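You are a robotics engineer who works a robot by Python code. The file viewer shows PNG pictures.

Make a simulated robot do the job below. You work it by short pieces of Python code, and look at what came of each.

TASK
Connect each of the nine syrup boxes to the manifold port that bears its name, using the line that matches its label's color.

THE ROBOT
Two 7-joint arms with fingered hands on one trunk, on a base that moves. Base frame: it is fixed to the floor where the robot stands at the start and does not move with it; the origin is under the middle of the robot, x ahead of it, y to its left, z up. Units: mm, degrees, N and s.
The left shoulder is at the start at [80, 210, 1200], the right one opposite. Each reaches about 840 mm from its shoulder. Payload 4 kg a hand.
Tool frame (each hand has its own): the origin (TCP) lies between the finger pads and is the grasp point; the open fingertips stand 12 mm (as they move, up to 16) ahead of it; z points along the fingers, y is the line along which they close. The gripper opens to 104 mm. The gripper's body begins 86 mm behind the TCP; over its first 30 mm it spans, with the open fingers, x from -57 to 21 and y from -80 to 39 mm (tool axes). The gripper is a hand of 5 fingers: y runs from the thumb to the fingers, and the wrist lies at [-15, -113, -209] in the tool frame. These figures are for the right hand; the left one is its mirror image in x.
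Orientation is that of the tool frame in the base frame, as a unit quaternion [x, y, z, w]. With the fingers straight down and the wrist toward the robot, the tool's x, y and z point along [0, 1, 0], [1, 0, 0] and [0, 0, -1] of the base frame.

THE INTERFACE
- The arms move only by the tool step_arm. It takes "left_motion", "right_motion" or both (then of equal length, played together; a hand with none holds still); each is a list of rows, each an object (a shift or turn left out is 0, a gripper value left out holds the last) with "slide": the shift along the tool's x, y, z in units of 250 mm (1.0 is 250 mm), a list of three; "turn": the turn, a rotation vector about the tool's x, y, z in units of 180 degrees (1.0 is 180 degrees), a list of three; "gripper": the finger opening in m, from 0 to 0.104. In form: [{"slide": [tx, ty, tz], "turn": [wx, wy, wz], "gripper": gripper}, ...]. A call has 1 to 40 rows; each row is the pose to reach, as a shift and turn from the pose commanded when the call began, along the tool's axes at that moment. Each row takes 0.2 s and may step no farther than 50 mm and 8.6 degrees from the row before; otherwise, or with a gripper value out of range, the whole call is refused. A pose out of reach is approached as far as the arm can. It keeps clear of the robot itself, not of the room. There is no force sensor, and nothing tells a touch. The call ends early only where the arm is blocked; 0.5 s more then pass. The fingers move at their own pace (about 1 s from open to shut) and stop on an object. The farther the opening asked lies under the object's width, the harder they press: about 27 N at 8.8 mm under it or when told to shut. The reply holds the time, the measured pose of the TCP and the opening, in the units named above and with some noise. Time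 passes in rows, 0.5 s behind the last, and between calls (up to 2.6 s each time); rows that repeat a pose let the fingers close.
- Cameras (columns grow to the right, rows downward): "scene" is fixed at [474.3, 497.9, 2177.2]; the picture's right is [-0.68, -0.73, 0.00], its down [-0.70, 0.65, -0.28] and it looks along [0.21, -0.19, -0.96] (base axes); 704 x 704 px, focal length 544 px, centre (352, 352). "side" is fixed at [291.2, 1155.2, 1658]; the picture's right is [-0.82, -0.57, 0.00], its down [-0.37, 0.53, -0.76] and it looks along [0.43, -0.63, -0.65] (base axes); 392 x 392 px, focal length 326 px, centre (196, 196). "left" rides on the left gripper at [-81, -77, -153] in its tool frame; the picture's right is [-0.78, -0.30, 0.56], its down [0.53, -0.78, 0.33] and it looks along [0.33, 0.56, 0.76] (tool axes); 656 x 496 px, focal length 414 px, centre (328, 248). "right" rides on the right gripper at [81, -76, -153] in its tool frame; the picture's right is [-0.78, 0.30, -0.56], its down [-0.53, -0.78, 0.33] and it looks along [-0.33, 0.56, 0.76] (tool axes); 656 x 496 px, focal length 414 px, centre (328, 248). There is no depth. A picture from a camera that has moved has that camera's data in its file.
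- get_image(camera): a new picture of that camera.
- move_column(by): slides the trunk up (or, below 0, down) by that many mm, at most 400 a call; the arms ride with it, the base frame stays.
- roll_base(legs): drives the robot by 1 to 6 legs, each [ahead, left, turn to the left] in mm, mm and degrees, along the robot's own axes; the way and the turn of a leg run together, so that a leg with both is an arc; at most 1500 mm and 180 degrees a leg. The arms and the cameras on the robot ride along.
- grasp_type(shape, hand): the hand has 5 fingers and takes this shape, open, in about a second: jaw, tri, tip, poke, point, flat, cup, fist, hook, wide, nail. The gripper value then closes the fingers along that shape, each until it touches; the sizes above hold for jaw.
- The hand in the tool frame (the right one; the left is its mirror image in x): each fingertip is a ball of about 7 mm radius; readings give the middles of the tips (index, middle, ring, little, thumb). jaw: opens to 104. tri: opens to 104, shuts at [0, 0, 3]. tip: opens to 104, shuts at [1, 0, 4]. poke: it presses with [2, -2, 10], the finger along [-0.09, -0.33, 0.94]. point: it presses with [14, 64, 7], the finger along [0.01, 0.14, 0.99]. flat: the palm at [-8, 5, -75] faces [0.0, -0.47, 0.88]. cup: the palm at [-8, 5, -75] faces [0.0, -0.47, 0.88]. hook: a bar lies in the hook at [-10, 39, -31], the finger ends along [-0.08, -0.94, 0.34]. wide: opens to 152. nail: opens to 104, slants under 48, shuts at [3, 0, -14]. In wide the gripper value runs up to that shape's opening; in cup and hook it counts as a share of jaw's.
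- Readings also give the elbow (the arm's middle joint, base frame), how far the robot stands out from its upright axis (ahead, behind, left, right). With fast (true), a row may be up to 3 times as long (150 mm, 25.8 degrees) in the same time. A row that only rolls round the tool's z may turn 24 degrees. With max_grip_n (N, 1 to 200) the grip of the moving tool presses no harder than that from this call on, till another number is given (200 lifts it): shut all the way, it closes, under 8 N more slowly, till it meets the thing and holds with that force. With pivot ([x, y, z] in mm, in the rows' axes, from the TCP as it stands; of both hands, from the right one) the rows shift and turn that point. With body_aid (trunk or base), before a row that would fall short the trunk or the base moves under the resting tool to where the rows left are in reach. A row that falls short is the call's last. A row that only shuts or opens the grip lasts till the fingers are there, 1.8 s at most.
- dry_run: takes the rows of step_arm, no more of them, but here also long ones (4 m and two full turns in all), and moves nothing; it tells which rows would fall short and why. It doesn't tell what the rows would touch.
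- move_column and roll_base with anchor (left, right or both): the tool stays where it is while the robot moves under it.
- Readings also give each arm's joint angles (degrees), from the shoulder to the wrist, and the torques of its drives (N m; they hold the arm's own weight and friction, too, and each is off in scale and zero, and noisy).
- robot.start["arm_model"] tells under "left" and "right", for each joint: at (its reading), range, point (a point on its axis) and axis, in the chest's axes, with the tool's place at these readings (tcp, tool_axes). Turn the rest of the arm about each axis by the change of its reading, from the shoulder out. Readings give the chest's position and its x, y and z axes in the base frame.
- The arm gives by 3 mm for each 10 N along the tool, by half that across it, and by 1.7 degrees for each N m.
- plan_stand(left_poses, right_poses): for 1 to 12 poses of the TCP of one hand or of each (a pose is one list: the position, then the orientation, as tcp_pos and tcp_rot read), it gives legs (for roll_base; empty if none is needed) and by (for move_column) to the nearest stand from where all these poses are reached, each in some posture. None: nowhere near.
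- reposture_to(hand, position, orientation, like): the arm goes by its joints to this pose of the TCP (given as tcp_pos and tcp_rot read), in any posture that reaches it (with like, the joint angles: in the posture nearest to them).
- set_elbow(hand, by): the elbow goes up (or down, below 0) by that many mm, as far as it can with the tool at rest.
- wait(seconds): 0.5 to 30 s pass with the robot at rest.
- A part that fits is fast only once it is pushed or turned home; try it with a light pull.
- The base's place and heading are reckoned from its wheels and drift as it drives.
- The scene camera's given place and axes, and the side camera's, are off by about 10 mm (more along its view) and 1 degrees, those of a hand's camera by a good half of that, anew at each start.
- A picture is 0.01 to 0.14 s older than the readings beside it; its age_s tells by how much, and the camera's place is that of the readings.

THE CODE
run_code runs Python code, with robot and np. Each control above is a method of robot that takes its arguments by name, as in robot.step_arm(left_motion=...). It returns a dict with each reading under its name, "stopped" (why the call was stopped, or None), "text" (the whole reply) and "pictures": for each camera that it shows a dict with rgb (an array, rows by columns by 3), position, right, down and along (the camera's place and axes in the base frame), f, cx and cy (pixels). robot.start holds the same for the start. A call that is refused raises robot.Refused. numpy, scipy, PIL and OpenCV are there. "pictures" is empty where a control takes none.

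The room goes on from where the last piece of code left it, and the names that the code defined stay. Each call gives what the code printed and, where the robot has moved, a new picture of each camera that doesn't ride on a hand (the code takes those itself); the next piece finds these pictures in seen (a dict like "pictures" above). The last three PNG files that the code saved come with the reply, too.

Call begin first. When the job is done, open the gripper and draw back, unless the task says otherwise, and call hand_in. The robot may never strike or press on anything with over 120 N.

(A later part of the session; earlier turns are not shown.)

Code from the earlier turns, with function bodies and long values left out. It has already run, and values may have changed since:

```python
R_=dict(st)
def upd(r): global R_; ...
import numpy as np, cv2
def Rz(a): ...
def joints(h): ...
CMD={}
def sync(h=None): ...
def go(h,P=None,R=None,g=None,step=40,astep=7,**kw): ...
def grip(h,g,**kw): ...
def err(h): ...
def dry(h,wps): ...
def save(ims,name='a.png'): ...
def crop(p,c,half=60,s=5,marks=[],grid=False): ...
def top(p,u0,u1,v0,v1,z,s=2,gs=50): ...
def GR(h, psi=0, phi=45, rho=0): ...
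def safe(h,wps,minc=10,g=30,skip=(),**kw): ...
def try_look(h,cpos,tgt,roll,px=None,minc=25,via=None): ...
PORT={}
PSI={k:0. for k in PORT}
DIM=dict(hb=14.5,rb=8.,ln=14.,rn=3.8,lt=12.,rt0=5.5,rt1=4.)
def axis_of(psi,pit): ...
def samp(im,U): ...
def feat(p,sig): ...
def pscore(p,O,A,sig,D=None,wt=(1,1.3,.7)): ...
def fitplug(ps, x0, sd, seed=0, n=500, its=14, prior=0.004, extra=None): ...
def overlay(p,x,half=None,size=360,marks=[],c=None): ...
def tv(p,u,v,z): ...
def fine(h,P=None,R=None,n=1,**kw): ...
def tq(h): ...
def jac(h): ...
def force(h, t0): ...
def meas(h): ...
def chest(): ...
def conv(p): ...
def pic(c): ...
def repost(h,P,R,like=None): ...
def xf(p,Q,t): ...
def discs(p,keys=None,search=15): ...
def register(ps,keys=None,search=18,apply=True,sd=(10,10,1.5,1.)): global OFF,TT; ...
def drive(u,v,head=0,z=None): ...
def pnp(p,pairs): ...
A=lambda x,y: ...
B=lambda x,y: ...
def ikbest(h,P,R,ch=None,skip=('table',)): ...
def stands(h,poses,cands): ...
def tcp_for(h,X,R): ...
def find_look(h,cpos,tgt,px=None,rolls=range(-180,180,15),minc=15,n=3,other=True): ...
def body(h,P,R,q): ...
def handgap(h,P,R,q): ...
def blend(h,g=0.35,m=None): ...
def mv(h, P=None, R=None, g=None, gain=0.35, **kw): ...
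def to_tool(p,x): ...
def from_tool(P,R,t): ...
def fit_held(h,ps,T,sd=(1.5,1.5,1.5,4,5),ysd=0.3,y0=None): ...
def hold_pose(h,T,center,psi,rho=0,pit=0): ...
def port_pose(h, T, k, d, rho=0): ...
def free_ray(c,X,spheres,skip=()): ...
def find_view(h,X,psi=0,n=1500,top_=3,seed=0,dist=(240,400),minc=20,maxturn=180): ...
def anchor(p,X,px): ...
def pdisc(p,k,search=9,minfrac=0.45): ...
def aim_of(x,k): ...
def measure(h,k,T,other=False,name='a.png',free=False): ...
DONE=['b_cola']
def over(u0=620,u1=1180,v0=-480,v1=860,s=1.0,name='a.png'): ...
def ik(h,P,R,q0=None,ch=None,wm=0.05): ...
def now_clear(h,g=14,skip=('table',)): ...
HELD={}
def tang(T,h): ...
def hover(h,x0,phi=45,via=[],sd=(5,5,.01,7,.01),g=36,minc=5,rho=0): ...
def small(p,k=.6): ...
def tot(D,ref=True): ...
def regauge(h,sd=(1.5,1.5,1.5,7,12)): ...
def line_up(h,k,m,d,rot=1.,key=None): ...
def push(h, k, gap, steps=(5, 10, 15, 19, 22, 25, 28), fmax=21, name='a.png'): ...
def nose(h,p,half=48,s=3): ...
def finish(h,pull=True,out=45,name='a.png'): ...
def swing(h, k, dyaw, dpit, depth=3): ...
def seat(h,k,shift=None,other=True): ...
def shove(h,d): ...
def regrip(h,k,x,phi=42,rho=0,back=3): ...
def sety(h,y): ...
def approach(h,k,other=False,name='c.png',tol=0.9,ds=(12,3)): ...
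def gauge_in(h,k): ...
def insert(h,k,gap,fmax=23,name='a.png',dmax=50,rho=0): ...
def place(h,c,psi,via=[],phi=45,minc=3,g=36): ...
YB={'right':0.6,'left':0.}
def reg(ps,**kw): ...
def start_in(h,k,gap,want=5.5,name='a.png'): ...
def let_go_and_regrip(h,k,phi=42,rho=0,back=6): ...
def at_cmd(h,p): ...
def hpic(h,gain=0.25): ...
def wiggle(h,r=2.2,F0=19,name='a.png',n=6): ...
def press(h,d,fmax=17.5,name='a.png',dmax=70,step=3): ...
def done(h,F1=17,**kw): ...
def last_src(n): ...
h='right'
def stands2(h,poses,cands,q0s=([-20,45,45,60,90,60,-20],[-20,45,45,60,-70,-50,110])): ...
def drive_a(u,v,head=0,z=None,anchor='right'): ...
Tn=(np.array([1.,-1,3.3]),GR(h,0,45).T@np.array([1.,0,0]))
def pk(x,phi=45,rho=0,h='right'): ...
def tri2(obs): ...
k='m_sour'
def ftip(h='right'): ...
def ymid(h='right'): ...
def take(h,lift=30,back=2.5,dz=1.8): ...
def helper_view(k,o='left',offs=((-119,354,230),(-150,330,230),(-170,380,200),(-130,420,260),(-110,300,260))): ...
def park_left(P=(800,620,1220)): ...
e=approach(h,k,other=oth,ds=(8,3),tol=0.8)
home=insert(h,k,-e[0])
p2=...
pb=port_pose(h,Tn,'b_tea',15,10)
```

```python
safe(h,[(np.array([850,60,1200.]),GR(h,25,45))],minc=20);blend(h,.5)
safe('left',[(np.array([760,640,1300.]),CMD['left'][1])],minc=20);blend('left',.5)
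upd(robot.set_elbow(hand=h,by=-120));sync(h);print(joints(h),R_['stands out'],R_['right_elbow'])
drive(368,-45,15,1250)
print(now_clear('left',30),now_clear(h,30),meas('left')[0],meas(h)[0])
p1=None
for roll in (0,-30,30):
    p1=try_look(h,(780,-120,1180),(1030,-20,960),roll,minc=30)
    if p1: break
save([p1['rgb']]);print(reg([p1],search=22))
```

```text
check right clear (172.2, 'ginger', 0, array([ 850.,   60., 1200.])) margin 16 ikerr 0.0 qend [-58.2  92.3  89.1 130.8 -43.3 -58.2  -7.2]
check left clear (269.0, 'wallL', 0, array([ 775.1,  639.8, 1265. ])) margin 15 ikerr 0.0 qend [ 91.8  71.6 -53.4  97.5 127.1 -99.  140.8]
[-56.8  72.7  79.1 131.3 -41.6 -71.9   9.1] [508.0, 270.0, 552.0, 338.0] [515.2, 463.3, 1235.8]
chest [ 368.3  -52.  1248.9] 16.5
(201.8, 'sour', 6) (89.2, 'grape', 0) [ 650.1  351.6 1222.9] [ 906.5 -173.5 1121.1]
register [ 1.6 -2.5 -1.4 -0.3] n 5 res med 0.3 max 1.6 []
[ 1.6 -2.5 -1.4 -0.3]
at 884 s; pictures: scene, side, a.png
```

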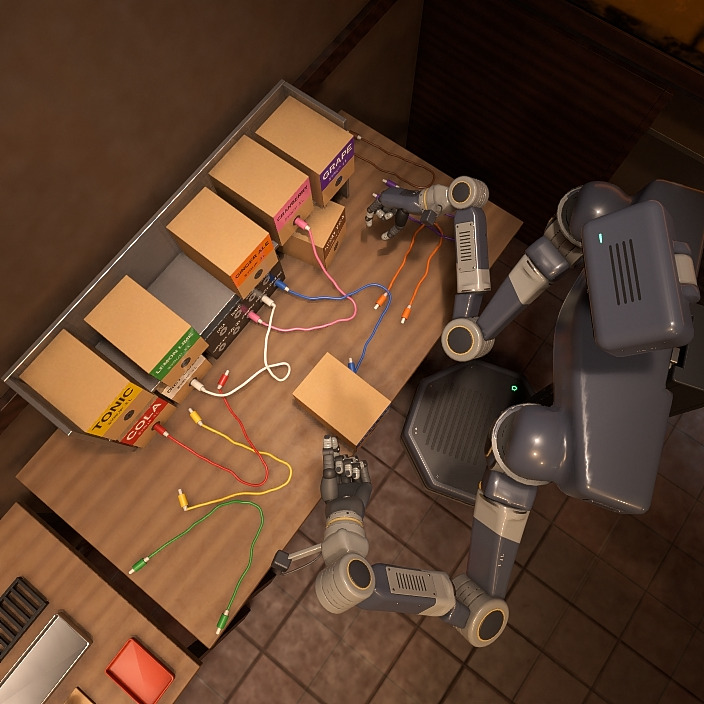

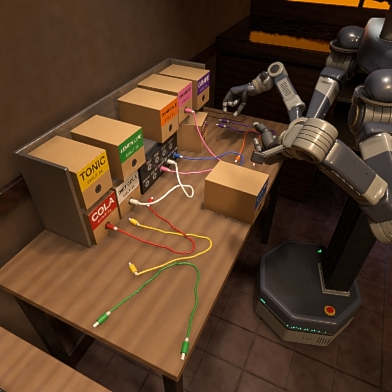

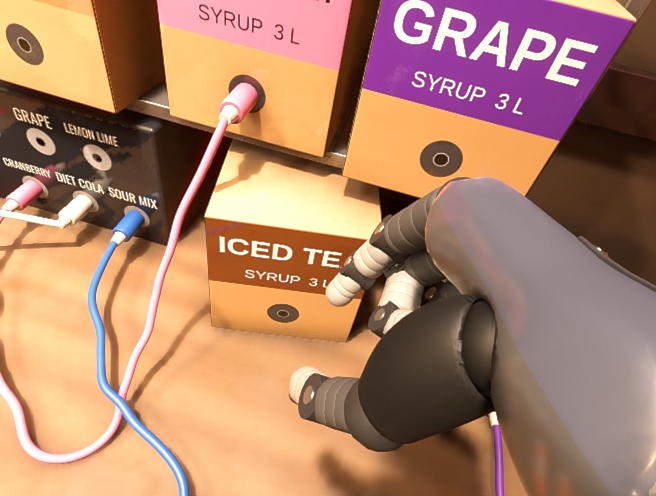

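```python
R=GR(h,10,45,10);P=tcp_for(h,(1090,-400,980),R)
safe(h,[(np.array([920,-300,1080.]),GR(h,20,45,5)),(P,R)],minc=20);blend(h,.5)
p=hpic(h);save([p['rgb']],'a.png');save([top(p,1050,1270,-480,-230,858,s=3)],'b.png');print(now_clear(h,30))
```

```text
check right clear (80.9, 'wallR', 2, array([1003.6, -350.4, 1030.7])) margin 18 ikerr 0.0 qend [ -3.9  51.6  62.4  77.3 -35.2 -55.   54.9]
(89.6, 'wallR', 19)
at 889 s; pictures: scene, side, a.png, b.png
```

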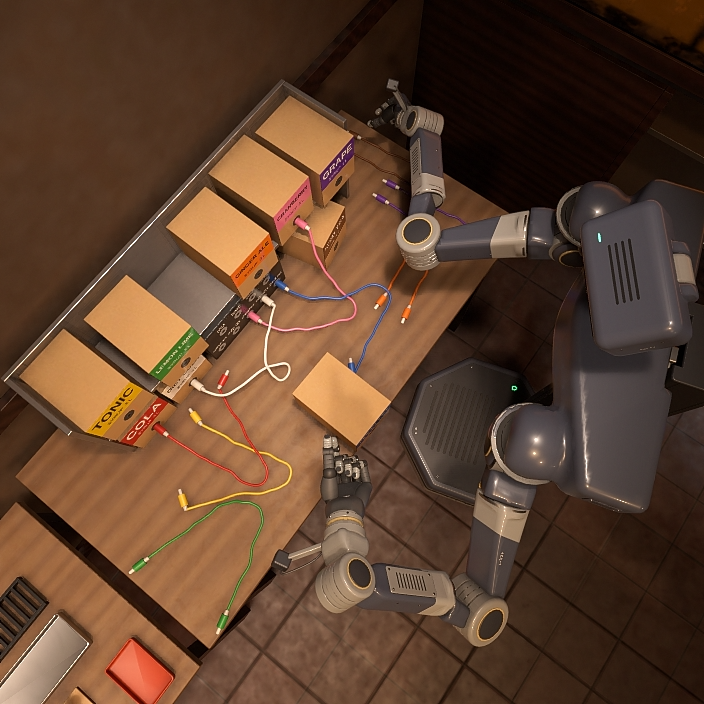

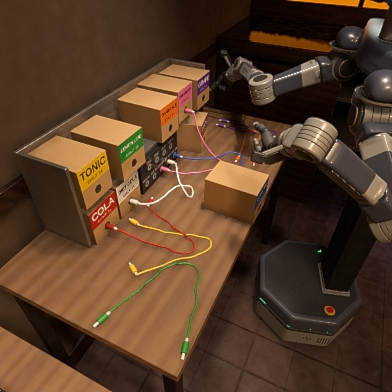

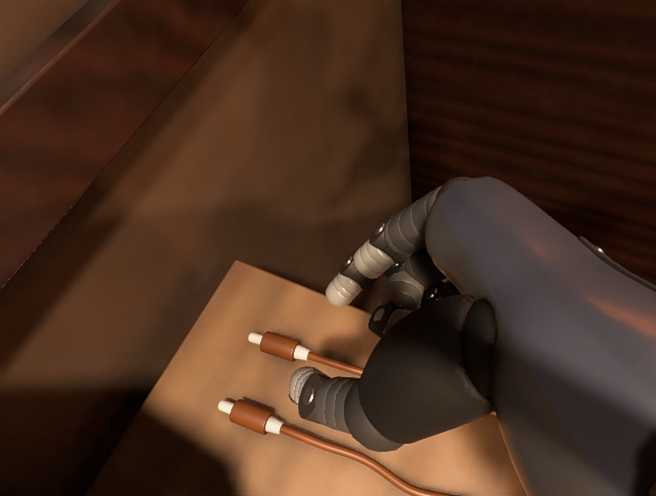

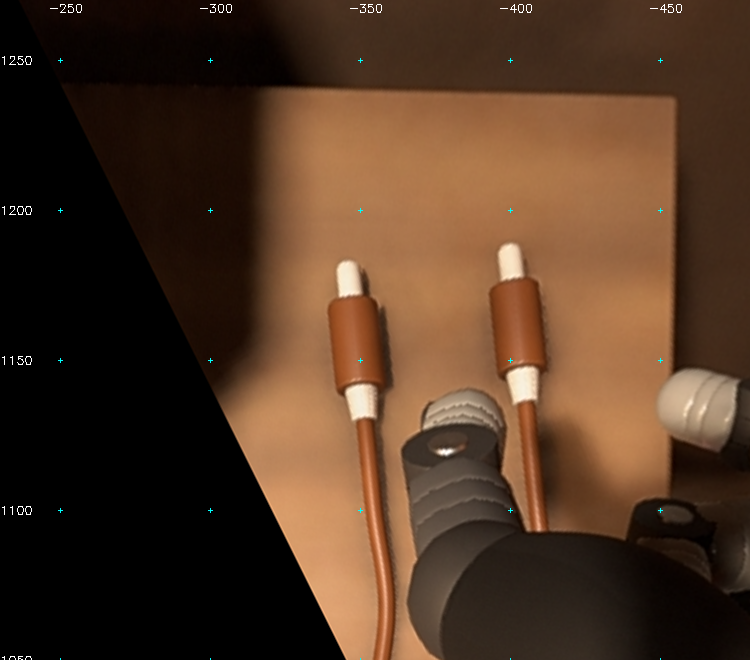

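```python
ok=hover(h,(1161,-402,858,5),45,g=34,rho=3,minc=10);print(ok,joints(h))
c=now_clear(h,30);print(c)
if ok and c[0]>14: take(h,lift=25,back=2,dz=2.2);print(now_clear(h))
```

```text
check right clear (34.0, 'table', 1, array([1136.3, -404.2,  901.4])) margin 53 ikerr 0.0 qend [ -3.1  57.1  76.8  54.6 -66.3 -28.   74.4]
hover [1160.  -402.9  858.     6.4    0. ] 0.39 [1159.2 -402.5  858.     6.4    0. ] 0.4 clear (37.0, 'rack', 17)
True [  0.3  63.8  92.4  46.9 -82.4 -17.5  74.5]
(37.0, 'rack', 17)
down [0.5 0.7 0.9] [ 5.2 -2.  -3.7]
shut (array([ 1. , 12.4,  4.1]), array([ -0.3, -10.4,   3.1]), 13.1)
shut (array([2.2, 7.9, 2.1]), array([ 1.1, -6.3,  1.4]), 10.5)
y raw -0.6 tips 0.6 (array([1.6, 6.7, 3.8]), array([-1.6, -5.6,  1.9]), 1.7)
held T [-8.7 -0.1  6.7] (51.3, -0.3) score 0.2
Traceback (most recent call last):
  File "code162", line 3, in <module>
    if ok and c[0]>14: take(h,lift=25,back=2,dz=2.2);print(now_clear(h))
                       ~~~~^^^^^^^^^^^^^^^^^^^^^^^^^
RuntimeError: doubtful grip
at 898 s; pictures: scene, side, a.png
```

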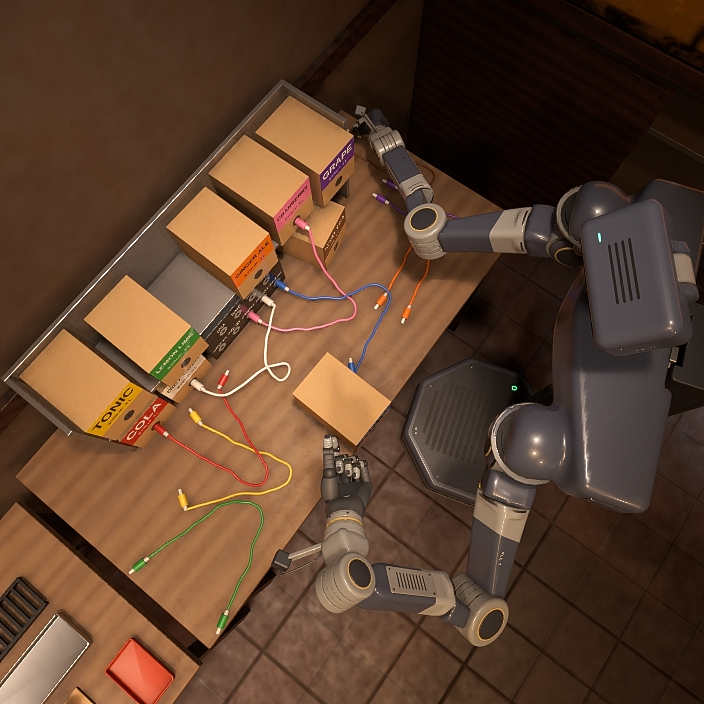

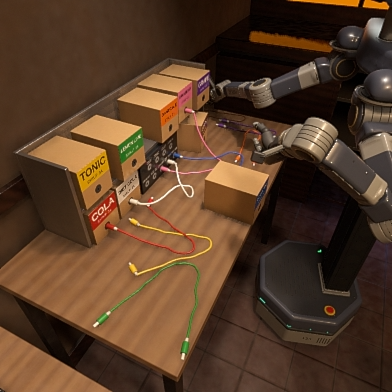

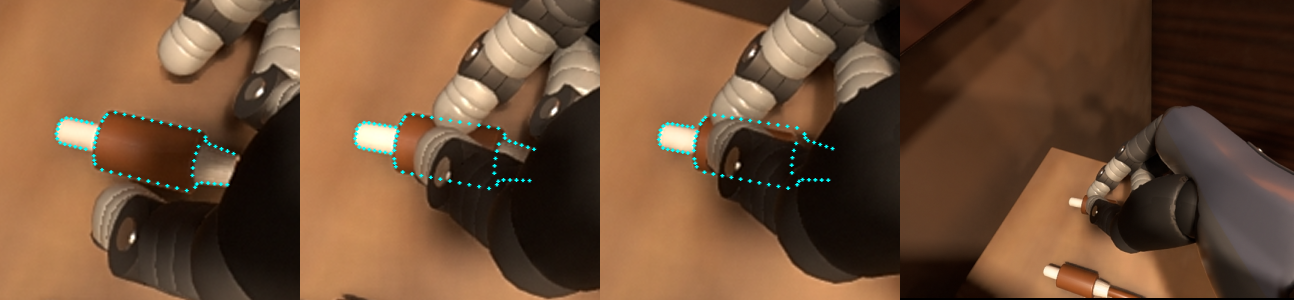

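```python
lib='''
def tgap(h='right'):
    ft=R_[h+'_fingertips'];return ft[0][1]-ft[4][1]
def take(h,lift=30,back=2.5,dz=1.6):
    H=HELD[h];xg=H['x'];R=GR(h,xg[3],H['phi'],H['rho']);P=tcp_for(h,xg[:3]-axis_of(xg[3],0)*back,R)+[0,0,dz]
    mv(h,P+[0,0,7],R,step=8);t0=tq(h);go(h,P,R,step=4);F=force(h,t0);print('down',err(h)[0],F)
    if F[2]<-9: go(h,P+[0,0,15],R);raise RuntimeError('contact on the way down')
    for i in range(4):
        grip(h,0);g=tgap(h);print('shut gap %.1f'%g,ftip(h))
        if 23.4<g<28: break
        if i==3: raise RuntimeError('no good pinch')
        grip(h,28);P=P+[0,0,1.1 if g>=28 else -1.4];go(h,P,R)
    pb=pic(h);xb,s=fitplug([pb],xg,(2,2,.01,4,2));T=to_tool(pb,xb)
    mv(h,P+[0,0,lift],R,step=10);y=ymid(h)*.75+(T[0][1]-YB[h])*.25-.2;print('y raw %.1f tips %.1f gap %.1f'%(T[0][1],ymid(h),tgap(h)),ftip(h))
    T=(np.array([T[0][0],y,T[0][2]]),T[1]);pc=hpic(h);xc,s,T=fit_held(h,[pc],T,sd=(1.5,1.5,1.5,5,6))
    print('held T',T[0],tang(T,h),'score',round(s,2))
    H['T']=T;H['y']=y;save(H['ims'][1:]+[overlay(pb,xb,size=300),overlay(pc,xc,size=300),small(pc)])
    ft=R_[h+'_fingertips']
    if tgap(h)<22 or abs(ft[0][0]-ft[4][0])>7 or s<0.18: raise RuntimeError('doubtful grip')
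    return s
'''
exec(lib);open('/workdir/runs/start0/lib.py','a').write(lib)
grip(h,34)
ok=hover(h,(1160,-402.5,858,6),45,g=34,rho=0,minc=10);print(ok)
c=now_clear(h,30);print(c)
if ok and c[0]>14: take(h,lift=25,back=2,dz=0.8);print(now_clear(h))
```

```text
check right clear (35.2, 'table', 1, array([1135.3, -405.1,  901.4])) margin 53 ikerr 0.0 qend [ -4.8  61.7  88.3  55.1 -74.8 -20.3  70.1]
hover [1160.6 -407.9  858.     7.8   -0. ] 0.41 [1161.6 -406.9  858.     7.7   -0. ] 0.42 clear (39.4, 'rack', 17)
True
(39.4, 'rack', 17)
down [-0.6 -1.   1.8] [-3.3  1.5  1.1]
shut gap 33.1 (array([ 1.5, 15.9,  4.2]), array([  1.1, -17.2,   2.3]), 16.3)
shut gap 24.0 (array([ 1.6, 11.3,  3.8]), array([  0.3, -12.7,   3.2]), 8.6)
y raw -1.1 tips -0.7 gap 24.0 (array([ 1.6, 11.3,  3.8]), array([  0.3, -12.7,   3.2]), 8.0)
held T [ 1.3 -1.2  5.5] (43.9, -2.1) score 0.36
(35.9, 'wallR', 17)
at 908 s; pictures: scene, side, a.png
```

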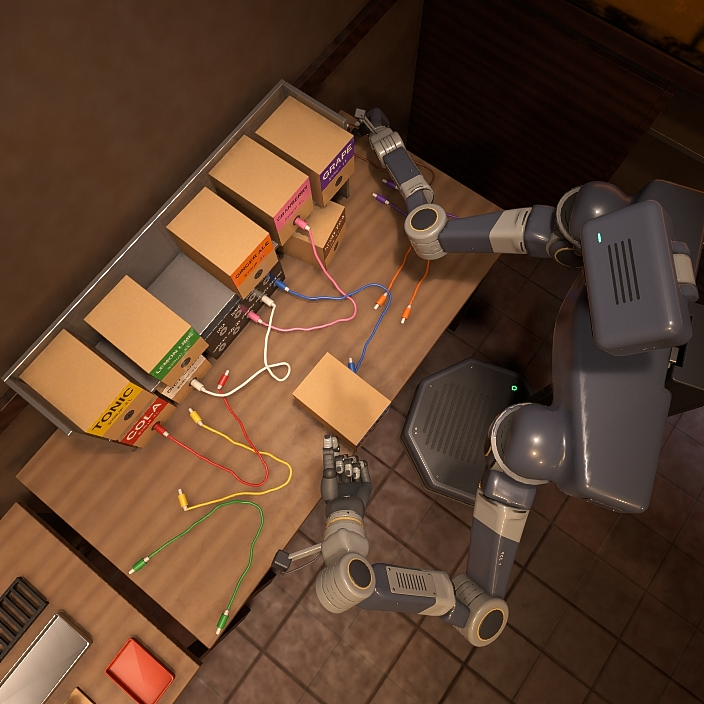

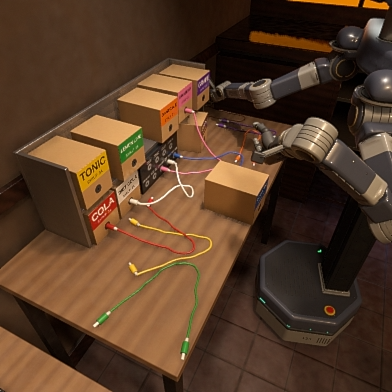

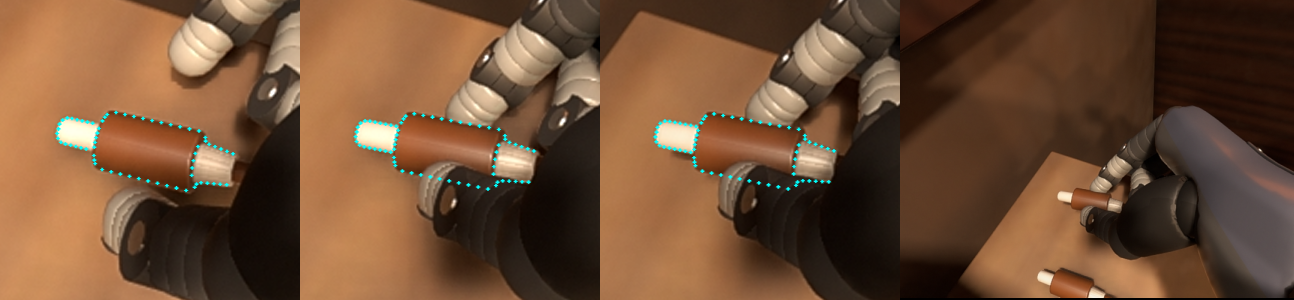

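```python
W=[(np.array([1110,-400,950.]),GR(h,3,52)),(np.array([1020,-370,1040.]),GR(h,0,66)),(np.array([930,-290,1080.]),GR(h,5,72))]
safe(h,W,g=14,step=22,astep=5,minc=12);blend(h,.5)
im,p=regauge(h);ps=pic('scene');sd=pic('side');print(tgap())
save([im,crop(sd,(240,115),40,6)],'a.png');save([top(ps,620,1260,-520,100,858,s=1.4)],'b.png')
```

```text
check right clear (47.1, 'wallR', 19, array([1110., -400.,  950.])) margin 23 ikerr 0.0 qend [-60.9  -0.5  67.4 123.7 -47.7 -63.2 118.8]
gauge T [ 2.3 -1.1  5.4] (40.3, -1.7) score 0.39 w 8.1 x [ 935.2 -289.5 1079.1    6.9   31.9]
23.4
at 912 s; pictures: scene, side, a.png, b.png
```

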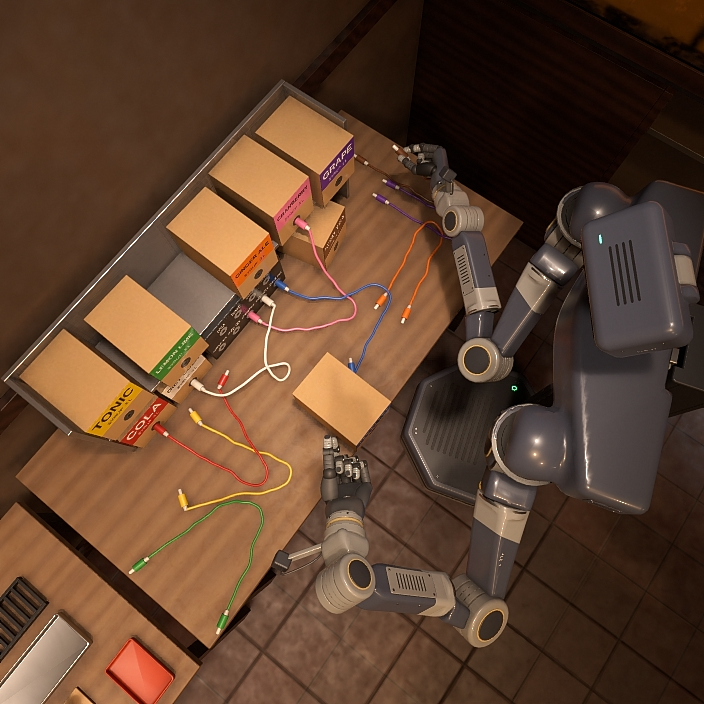

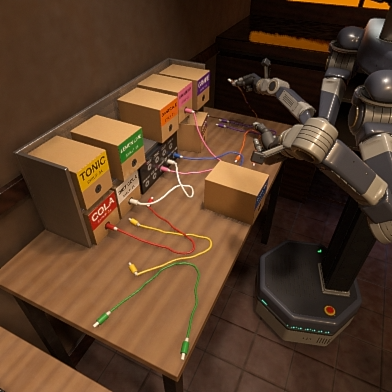

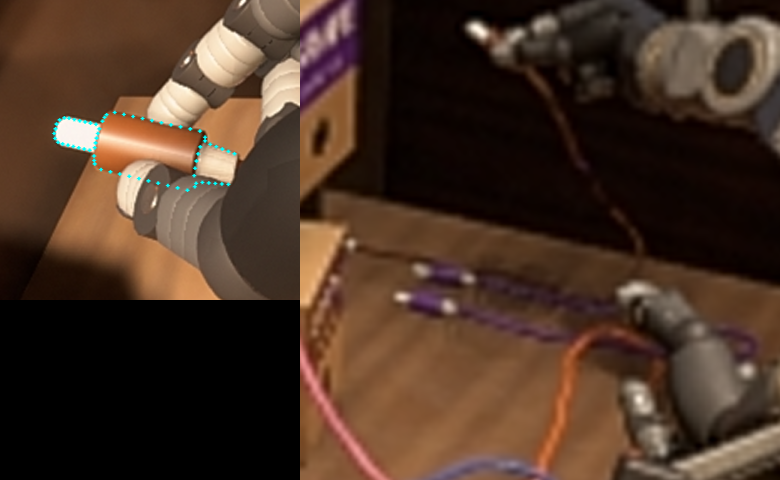

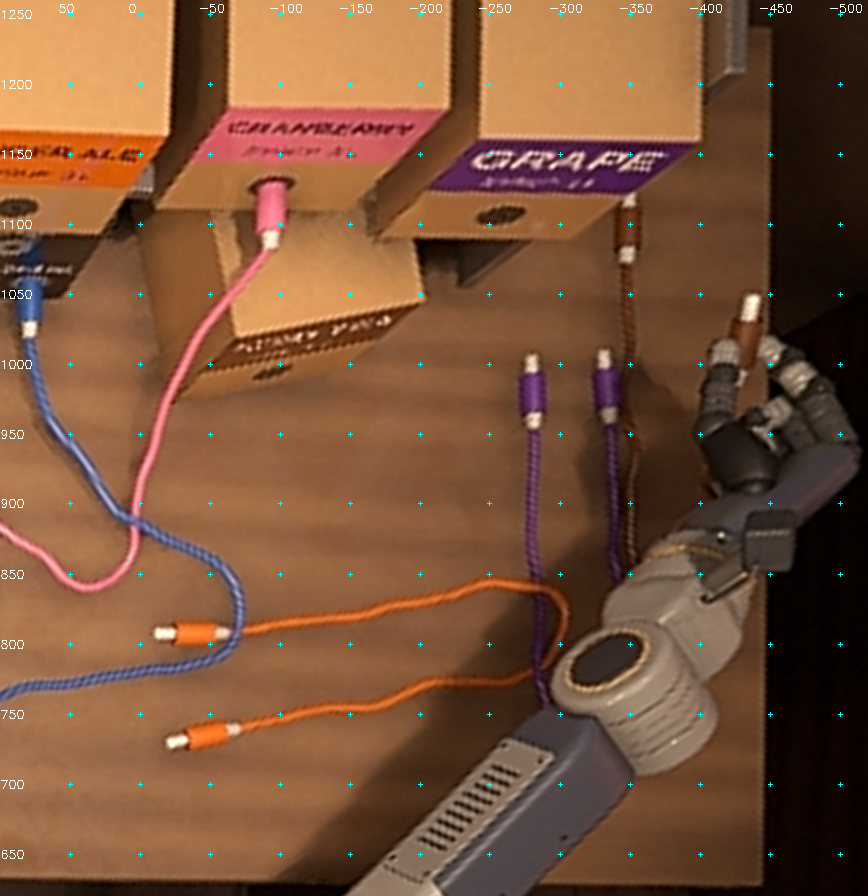

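```python
k='b_tea';T=HELD[h]['T']
P,R=port_pose(h,T,k,28,5)
W=[(np.array([905,-200,1030.]),GR(h,15,62)),(np.array([905,-120,940.]),GR(h,18,46,3)),(P,R)]
safe(h,W,g=14,step=18,astep=4,minc=12);blend(h,.6)
sety(h,ymid()-.3);im,p=regauge(h);ps=pic('scene');print(tgap(),joints(h),now_clear(h))
save([im,small(p,.8)],'a.png');save([top(ps,620,1260,-520,100,858,s=1.4)],'b.png')
```

```text
check right clear (17.7, 'table', 1, array([925.8, -95.3, 884.7])) margin 23 ikerr 0.0 qend [-74.7  61.1 106.   89.6 -99.8 -39.1 114.3]
gauge T [ 1.9 -0.3  6.7] (38.4, -1.8) score 0.38 w 8.0 x [930.8 -93.8 883.4   9.6   1.9]
22.4 [-50.1  96.8 146.6  90.9 -45.4  21.3  21.4] (46.5, 'tea', 0)
at 916 s; pictures: scene, side, a.png, b.png
```

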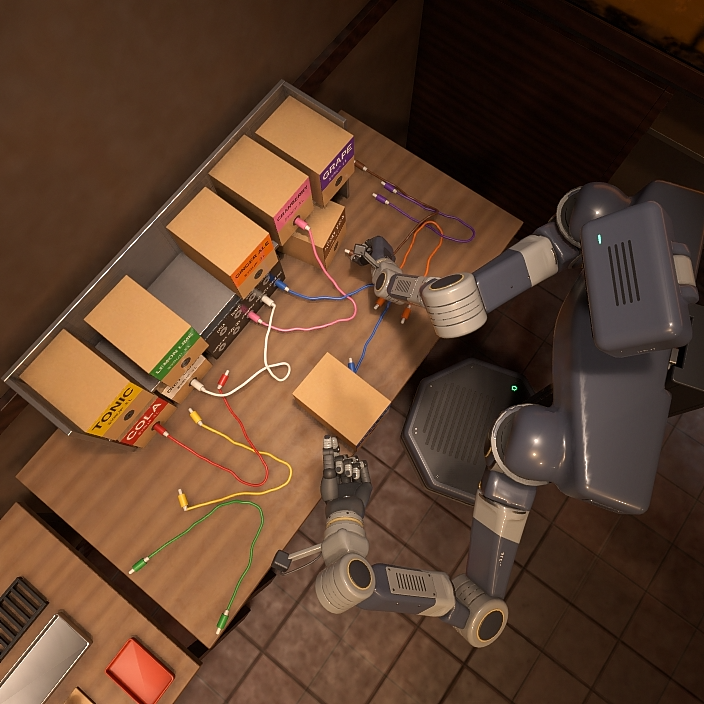

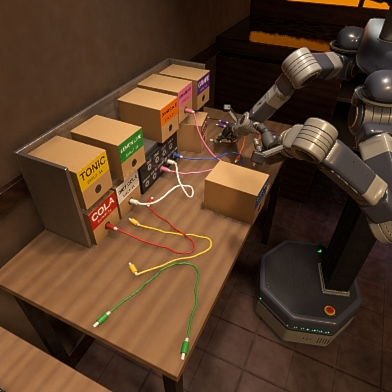

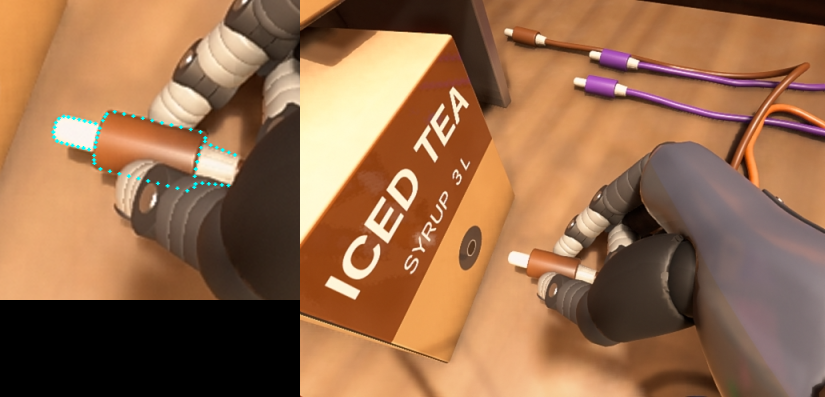

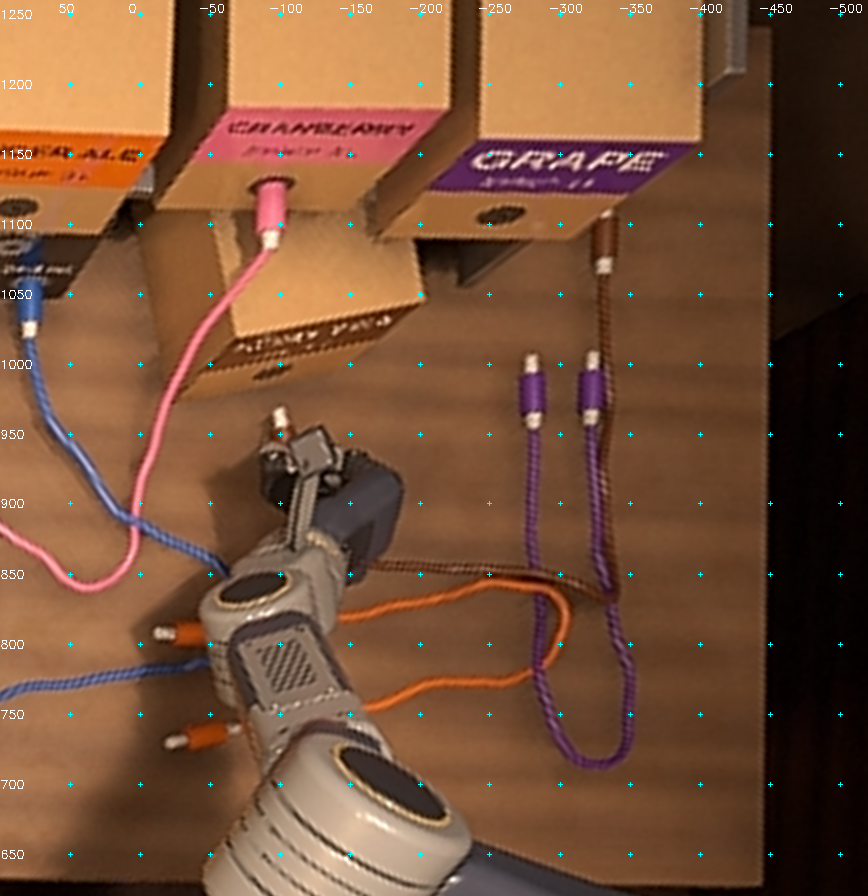

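```python
place(h,(925,-100),14,phi=44,g=34)
upd(robot.move_column(by=60.,anchor='right'));upd(robot.set_elbow(hand=h,by=-120));sync();print(joints(h),R_['right_elbow'])
p=hpic(h);x,s=fitplug([p],(922,-95,858,20,0),(12,12,.01,14,.01));print(x,s)
ok=hover(h,x,45,g=34);print(ok,joints(h))
```

```text
check right clear (10.9, 'table', 1, array([ 919.2, -101.7,  877. ])) margin 10 ikerr 0.0 qend [-61.7  84.4 137.1  92.5 -37.1  14.2  23.7]
[-82.5  56.1 116.7  90.2  72.8  26.4 -54.7] [451.2, 88.1, 1145.3]
[927.2 -91.9 858.   67.9   0. ] 0.46336919010525024
check right clear (35.2, 'table', 1, array([ 917.8, -114.9,  901.4])) margin 0 ikerr 46.3 qend [-107.    12.6  115.2   98.2  164.    39.3 -126.1]
Traceback (most recent call last):
  File "code166", line 4, in <module>
    ok=hover(h,x,45,g=34);print(ok,joints(h))
RuntimeError: path not clear
at 928 s; pictures: scene, side
```

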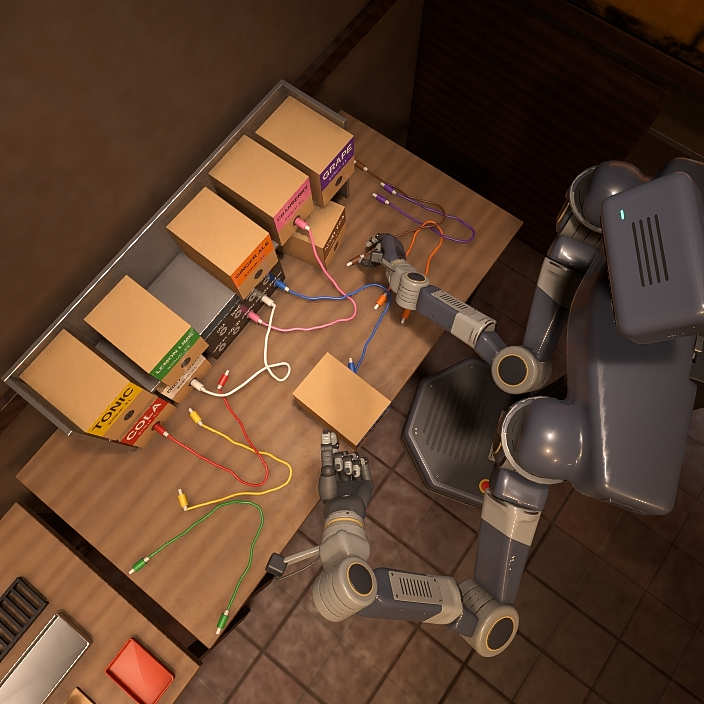

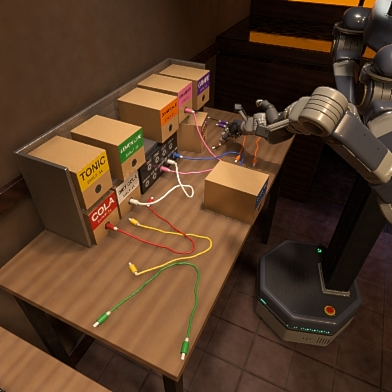

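```python
safe(h,[(CMD[h][0]+[-40,-110,170],CMD[h][1])],minc=20);blend(h,.5)
drive(368,110,0,1290)
print(meas(h)[0],joints(h),now_clear(h),now_clear('left'))
R=GR(h,40,45);P=np.array([880,-90,1060.])
q,e,m=ik(h,P,R,[-20,35,60,90,0,-70,10]);print(q,e,m)
print(dry(h,[(P,R)]))
```

```text
check right clear (70.4, 'table', 1, array([ 898.8, -123.6,  936.6])) margin 19 ikerr 0.0 qend [ -82.9   56.9  102.5  128.4  119.3   46.7 -116.8]
chest [ 368.1  111.7 1290.2] 0.3
[ 800.6 -186.2 1062.5] [ -79.2   69.   106.8  129.3  121.5   36.3 -127.6] (189.0, 'sour', 21) (272.7, 'sour', 6)
[-43.   11.3  48.8 121.8  -6.5 -73.4  54.9] 0.021288231091167616 25.237189682046036
every row is in reach
right fingertips at the last pose, as now bent (base frame): [[917.0, 62.0, 1056.0], [870.0, 46.0, 1087.0], [856.0, 34.0, 1081.0], [847.0, 25.0, 1078.0], [878.0, 91.0, 1057.0]]
at 934 s; pictures: scene, side
```

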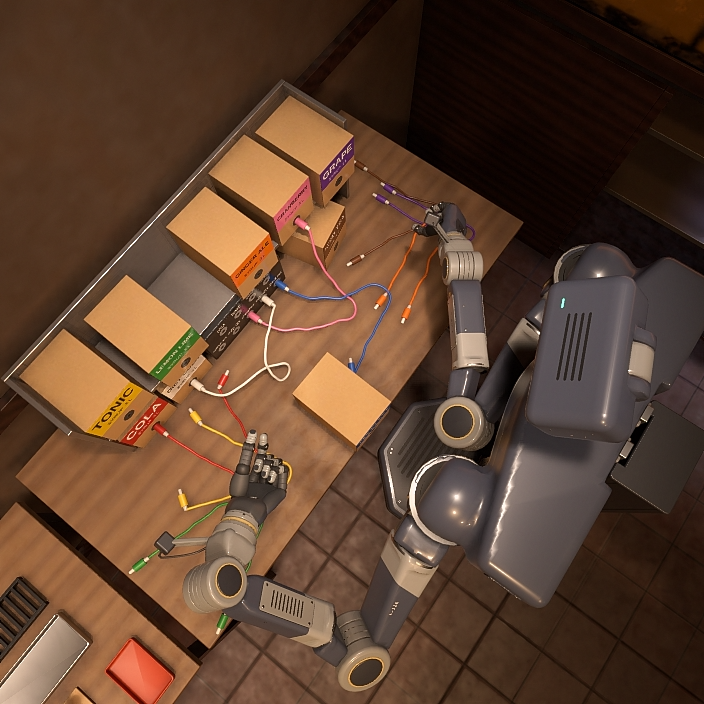

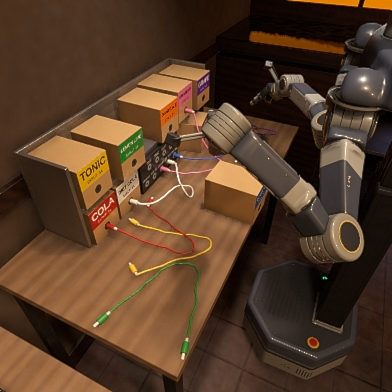

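```python
safe(h,[(np.array([780,-200,1180.]),CMD[h][1])],minc=20);blend(h,.5)
R=GR(h,35,45);P=np.array([790,-200,1170.]);q,e,m=ik(h,P,R,[-20,45,60,120,0,-80,10]);print(q,e,m)
r=repost(h,P,R,like=q);print(r['stopped'],joints(h),R_['right_elbow'])
safe(h,[(np.array([880,-90,1030.]),GR(h,40,48))],minc=20);blend(h,.6)
p1=hpic(h);print(reg([p1],search=20));save([p1['rgb']]);print(joints(h))
```

```text
check right clear (177.9, 'sour', 21, array([ 785.1, -196.5, 1150.6])) margin 10 ikerr 0.0 qend [ -69.3   74.1   73.2  136.7  103.9   59.9 -138.2]
[ -23.9   52.2   64.9  137.5  -14.8 -111.1    7.2] 0.026321449236560008 3.9233523474784846
None [-34.9  92.8  85.6 138.2 -39.7 -91.5 -31.1] [665.1, 206.8, 1305.9]
check right clear (94.9, 'tea', 0, array([ 880.,  -90., 1030.])) margin 10 ikerr 0.0 qend [-63.3  69.5 113.5 119.4  -3.2 -57.6 -17.6]
register [ 0.9  1.2 -0.2  0. ] n 3 res med 1.3 max 2.2 []
[ 1.   1.2 -0.2  0. ]
[-58.9  79.3 117.1 120.3  -3.6 -57.5 -29.2]
at 941 s; pictures: scene, side, a.png
```

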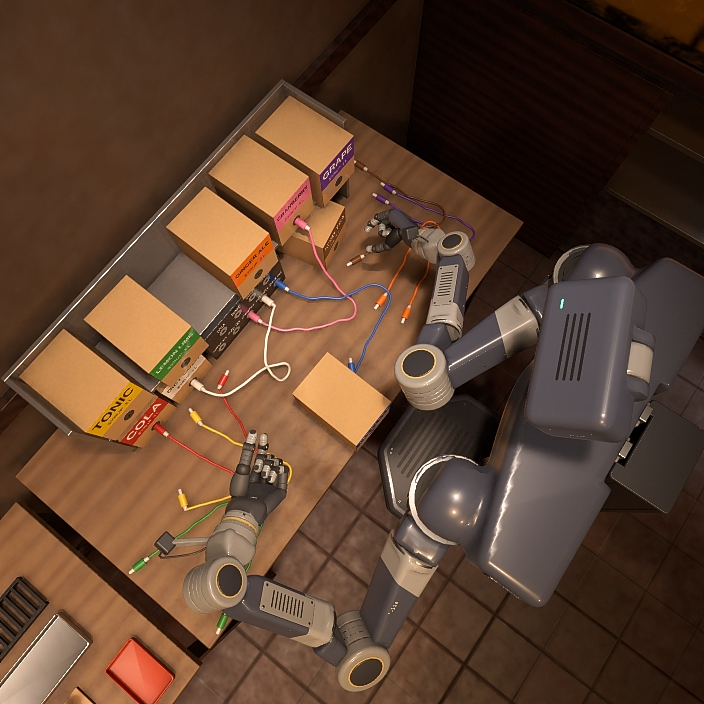

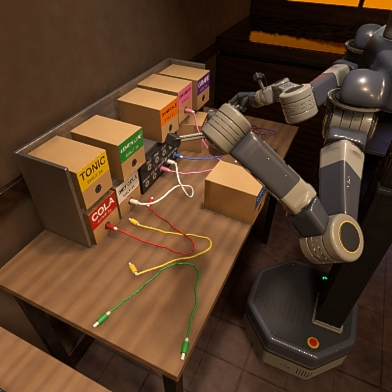

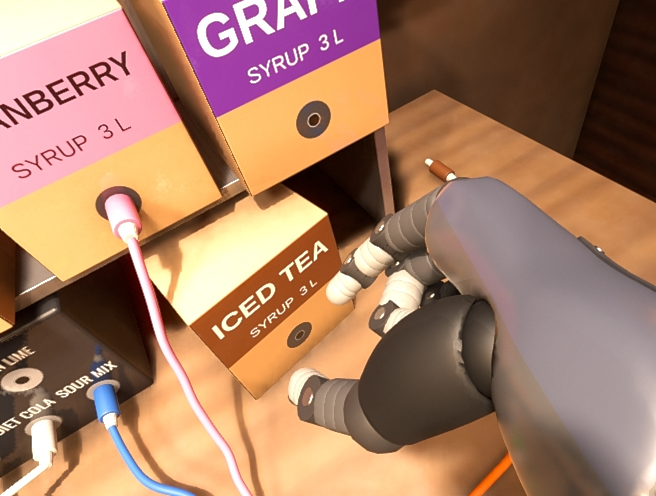

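```python
upd(robot.set_elbow(hand=h,by=-120));sync(h);print(joints(h))
ok=hover(h,(927,-92,858,68),45,g=34);print(ok,joints(h))
if ok: take(h,lift=22,back=2,dz=1.0);print(now_clear(h))
```

```text
[-68.8  56.  106.7 120.   -4.2 -59.1  -0.1]
check right clear (35.2, 'table', 1, array([ 917.7, -115. ,  901.4])) margin 34 ikerr 0.0 qend [-36.   29.   83.8  85.4  24.8 -70.8 -18.5]
hover [926.4 -92.2 858.   67.6   0. ] 0.44 [926.7 -92.2 858.   69.4   0. ] 0.44 clear (29.0, 'tea', 3)
True [-40.1  33.4  92.4  82.6  22.5 -67.8 -24.8]
down [-0.1 -0.5  1. ] [ 3.4 -0.9 -4.2]
shut gap 34.4 (array([ 2. , 16.5,  4.8]), array([  1.4, -17.9,   3.3]), 15.7)
shut gap 24.9 (array([ 1.2, 10.9,  3.2]), array([  0.7, -14. ,   2.8]), 9.4)
y raw -0.5 tips -0.7 gap 23.2 (array([ 1.2, 10.9,  3.2]), array([  0.2, -12.3,   2.7]), 7.9)
held T [ 1.5 -1.   4.7] (38.5, -2.9) score 0.42
(31.8, 'tea', 5)
at 951 s; pictures: scene, side, a.png
```

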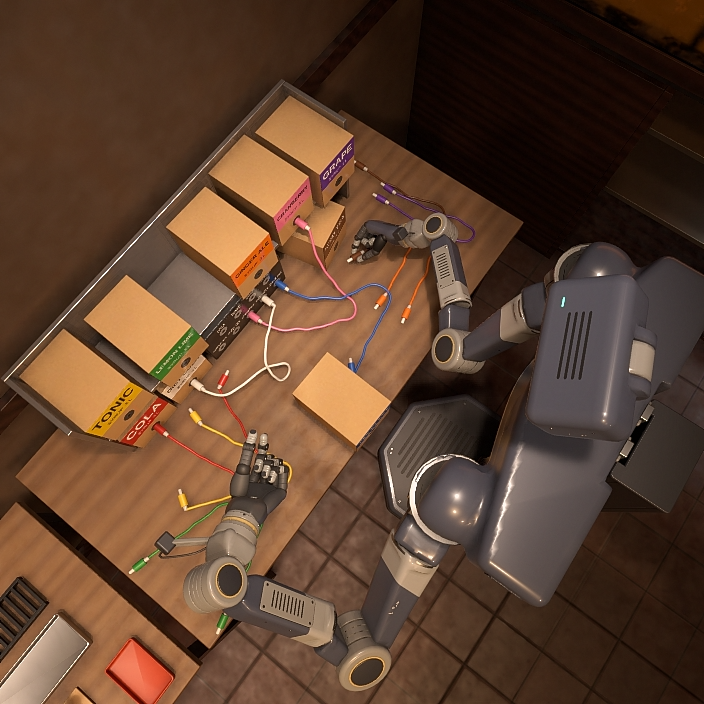

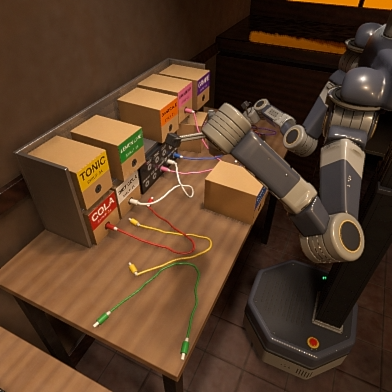

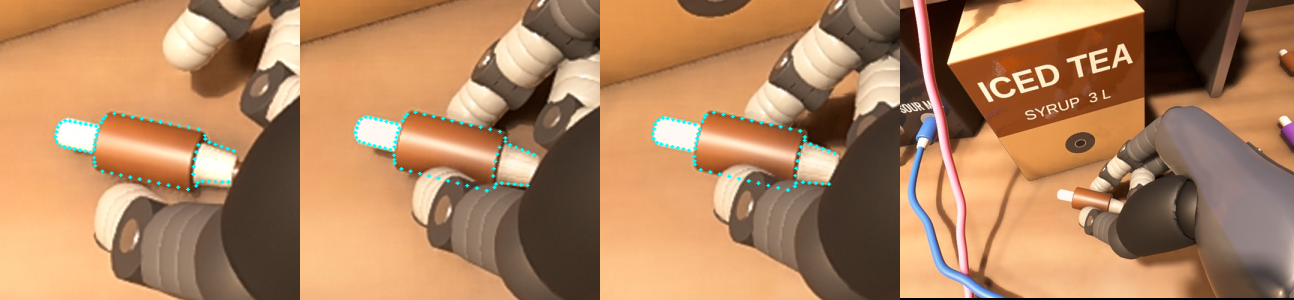

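```python
T=HELD[h]['T'];P,R=port_pose(h,T,k,18,4)
safe(h,[(np.array([928,-94,884.]),GR(h,40,41,2)),(P,R)],g=14,step=12,astep=6,minc=10);blend(h,.6)
print(tgap(),joints(h));sety(h,ymid()-.4)
e=approach(h,k,ds=(8,3),tol=0.8);print(e,tgap(),ymid())
```

```text
check right clear (17.5, 'table', 1, array([926.9, -95. , 884. ])) margin 13 ikerr 0.0 qend [-50.2  80.6 133.8  82.2 -34.3   3.8   8.6]
25.0 [-51.2  80.3 133.   83.2 -29.    3.    4.3]
own: shift [1.2 1.7 0.1] tip-port [-17.7   3.1  -0.5] yaw 4.1 pitch 0.4 score 0.38 T [ 1.  -0.9  4.2] frac 0.99
own: shift [1.5 1.  0.3] tip-port [-7.6 -0.4  2.7] yaw 0.3 pitch 4.4 score 0.39 T [ 1.4 -0.9  4.1] frac 0.92
own: shift [1.6 0.9 0.2] tip-port [-2.5 -0.9  1.1] yaw -1.9 pitch 3.0 score 0.38 T [ 1.9 -1.   4.1] frac 0.71
own: shift [2.  0.3 0.5] tip-port [-2.2 -0.8  1.3] yaw -2.0 pitch 4.0 score 0.36 T [ 2.2 -1.   4.1] frac 0.77
own: shift [1.3 1.  0.1] tip-port [-2.9  4.6 -0.8] yaw 4.9 pitch 4.2 score 0.40 T [ 2.6 -1.1  4.9] frac 0.83
Traceback (most recent call last):
  File "code170", line 4, in <module>
    e=approach(h,k,ds=(8,3),tol=0.8);print(e,tgap(),ymid())
RuntimeError: port not seen
at 961 s; pictures: scene, side, c.png
```

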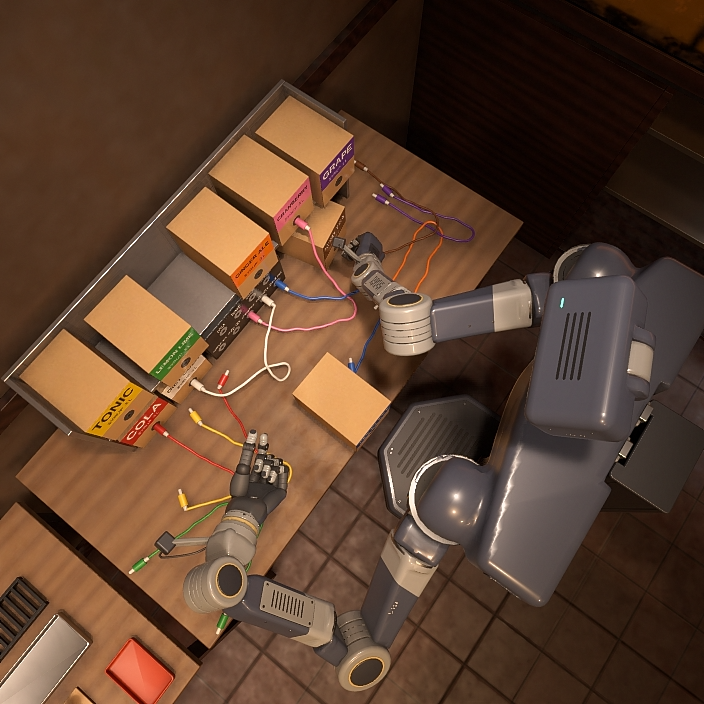

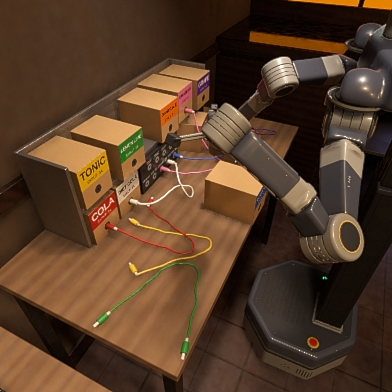

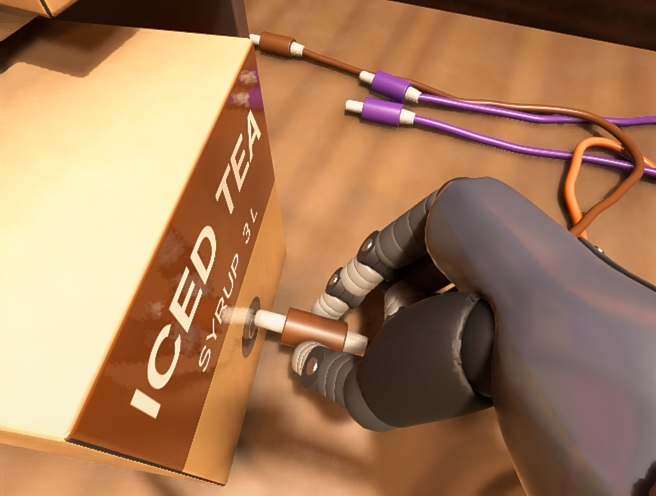

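```python
lib='''
def nose_err(x,k):
    a=axis_of(x[3],x[4]);n=axis_of(PSI[k],0);Nc=x[:3]+a*(DIM['hb']+DIM['ln']-DIM['rn'])
    return Rz(-PSI[k])@(Nc+n*DIM['rn']-PORT[k])
def approach2(h,k,other=False,name='c.png',tol=0.9,ds=(9,3),yoff=-.3,ny=3):
    # hand orientation stays; only the nose's round end is brought onto the port's axis
    H=HELD[h];seq=list(ds)+[ds[-1]]*ny
    def ms():
        if yoff is not None: sety(h,ymid(h)+yoff)
        m=measure(h,k,H['T'],other,name);H['T']=m['T'];x=m.get('x2',m['x']);m['xx']=x;return m,nose_err(x,k)
    m,e=ms()
    for i,d in enumerate(seq):
        g=1. if i<len(ds) else .8
        r=go(h,CMD[h][0]+Rz(PSI[k])@(np.array([-d,0,0])-e)*g,step=8)
        if r['stopped']: raise RuntimeError(r['stopped'])
        m,e=ms();print('   nose',e,'gap %.1f'%tgap(h),tang(H['T'],h))
        if i>=len(ds)-1 and np.hypot(e[1],e[2])<tol:break
    H['m']=m;H['e']=e;print('clear',now_clear(h,14,skip=('table',)));return e
def enter(h,k,name='a.png',d0=5.):
    H=HELD[h];n=axis_of(PSI[k],0);e=H['e'];x=H['m']['xx'];gap=-e[0];Q=Rz(PSI[k])
    off=Rz(-PSI[k])@(x[:3]-PORT[k]);off[0]=0
    H.update(t0=tq(h),P0=CMD[h][0]+n*gap,M0=(meas(h)[0]+CMD[h][0])/2+n*gap,k=k,dep=2,bias=np.zeros(3));P0=H['P0'].copy();ims=[]
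    F=shove(h,2.5);dep,yw,pt,im=gauge_in(h,k);ims.append(im)
    if F[0]>6.5: save(ims,name);print('blocked at the mouth');return False
    H['P0']=P0-Q@off*.15;F=shove(h,d0);dep,yw,pt,im=gauge_in(h,k);ims.append(im)
    if F[0]>8.5 and not dep>3: save(ims,name);print('blocked at the mouth');return False
    for f,dd in((.6,.8),(1.,1.6)):
        H['P0']=P0-Q@off*f;F=shove(h,d0+dd);dep,yw,pt,im=gauge_in(h,k);ims.append(im)
    H['Pb']=H['P0'].copy();save(ims,name);return dep>3.5
'''
exec(lib);open('/workdir/runs/start0/lib.py','a').write(lib)
n=axis_of(PSI[k],0);go(h,CMD[h][0]-n*14,step=8);print(tang(HELD[h]['T'],h),tgap())
upd(robot.set_elbow(hand=h,by=-110));sync(h);print(joints(h))
go(h,CMD[h][0]+[0,0,-5],GR(h,PSI[k],43,3),step=5,astep=3);blend(h,.5)
im,p=regauge(h);print(tgap(),joints(h),now_clear(h,skip=()))
e=approach2(h,k)
```

```text
(31.2, -12.4) 25.9
[-60.1  66.2 113.4  79.6  74.8  24.4 -79.7]
gauge T [ 3.9 -1.   6.8] (20.2, -7.5) score 0.42 w 6.9 x [943.8 -94.9 876.7  16.5  22.9]
25.9 [ -62.1   63.8  119.7   84.1  111.5    8.8 -114.6] (12.3, 'table', 1)
own: shift [-0.2  1.8 -0.6] tip-port [-18.1   1.7   5. ] yaw 7.0 pitch 22.5 score 0.42 T [ 4.  -1.2  6.4] frac 1.00
own: shift [ 0.2  1.3 -0.2] tip-port [-9.1  0.1  0.3] yaw 7.4 pitch 20.9 score 0.39 T [ 4.  -1.2  6.4] frac 1.00
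   nose [-8.8 -0.3 -1. ] gap 25.9 (22.1, -7.9)
own: shift [ 0.2  1.2 -0.2] tip-port [-2.6  0.8  0.3] yaw 7.8 pitch 20.1 score 0.39 T [ 4.  -1.2  6.5] frac 0.89
   nose [-2.3  0.3 -1. ] gap 25.9 (22.9, -8.3)
own: shift [ 0.5  1.4 -0.2] tip-port [-3.   0.3  1.5] yaw 7.3 pitch 20.4 score 0.38 T [ 4.3 -1.4  6.3] frac 0.87
   nose [-2.8 -0.2  0.3] gap 26.3 (22.6, -7.9)
clear (21.4, 'tea', 0)
at 973 s; pictures: scene, side, c.png
```

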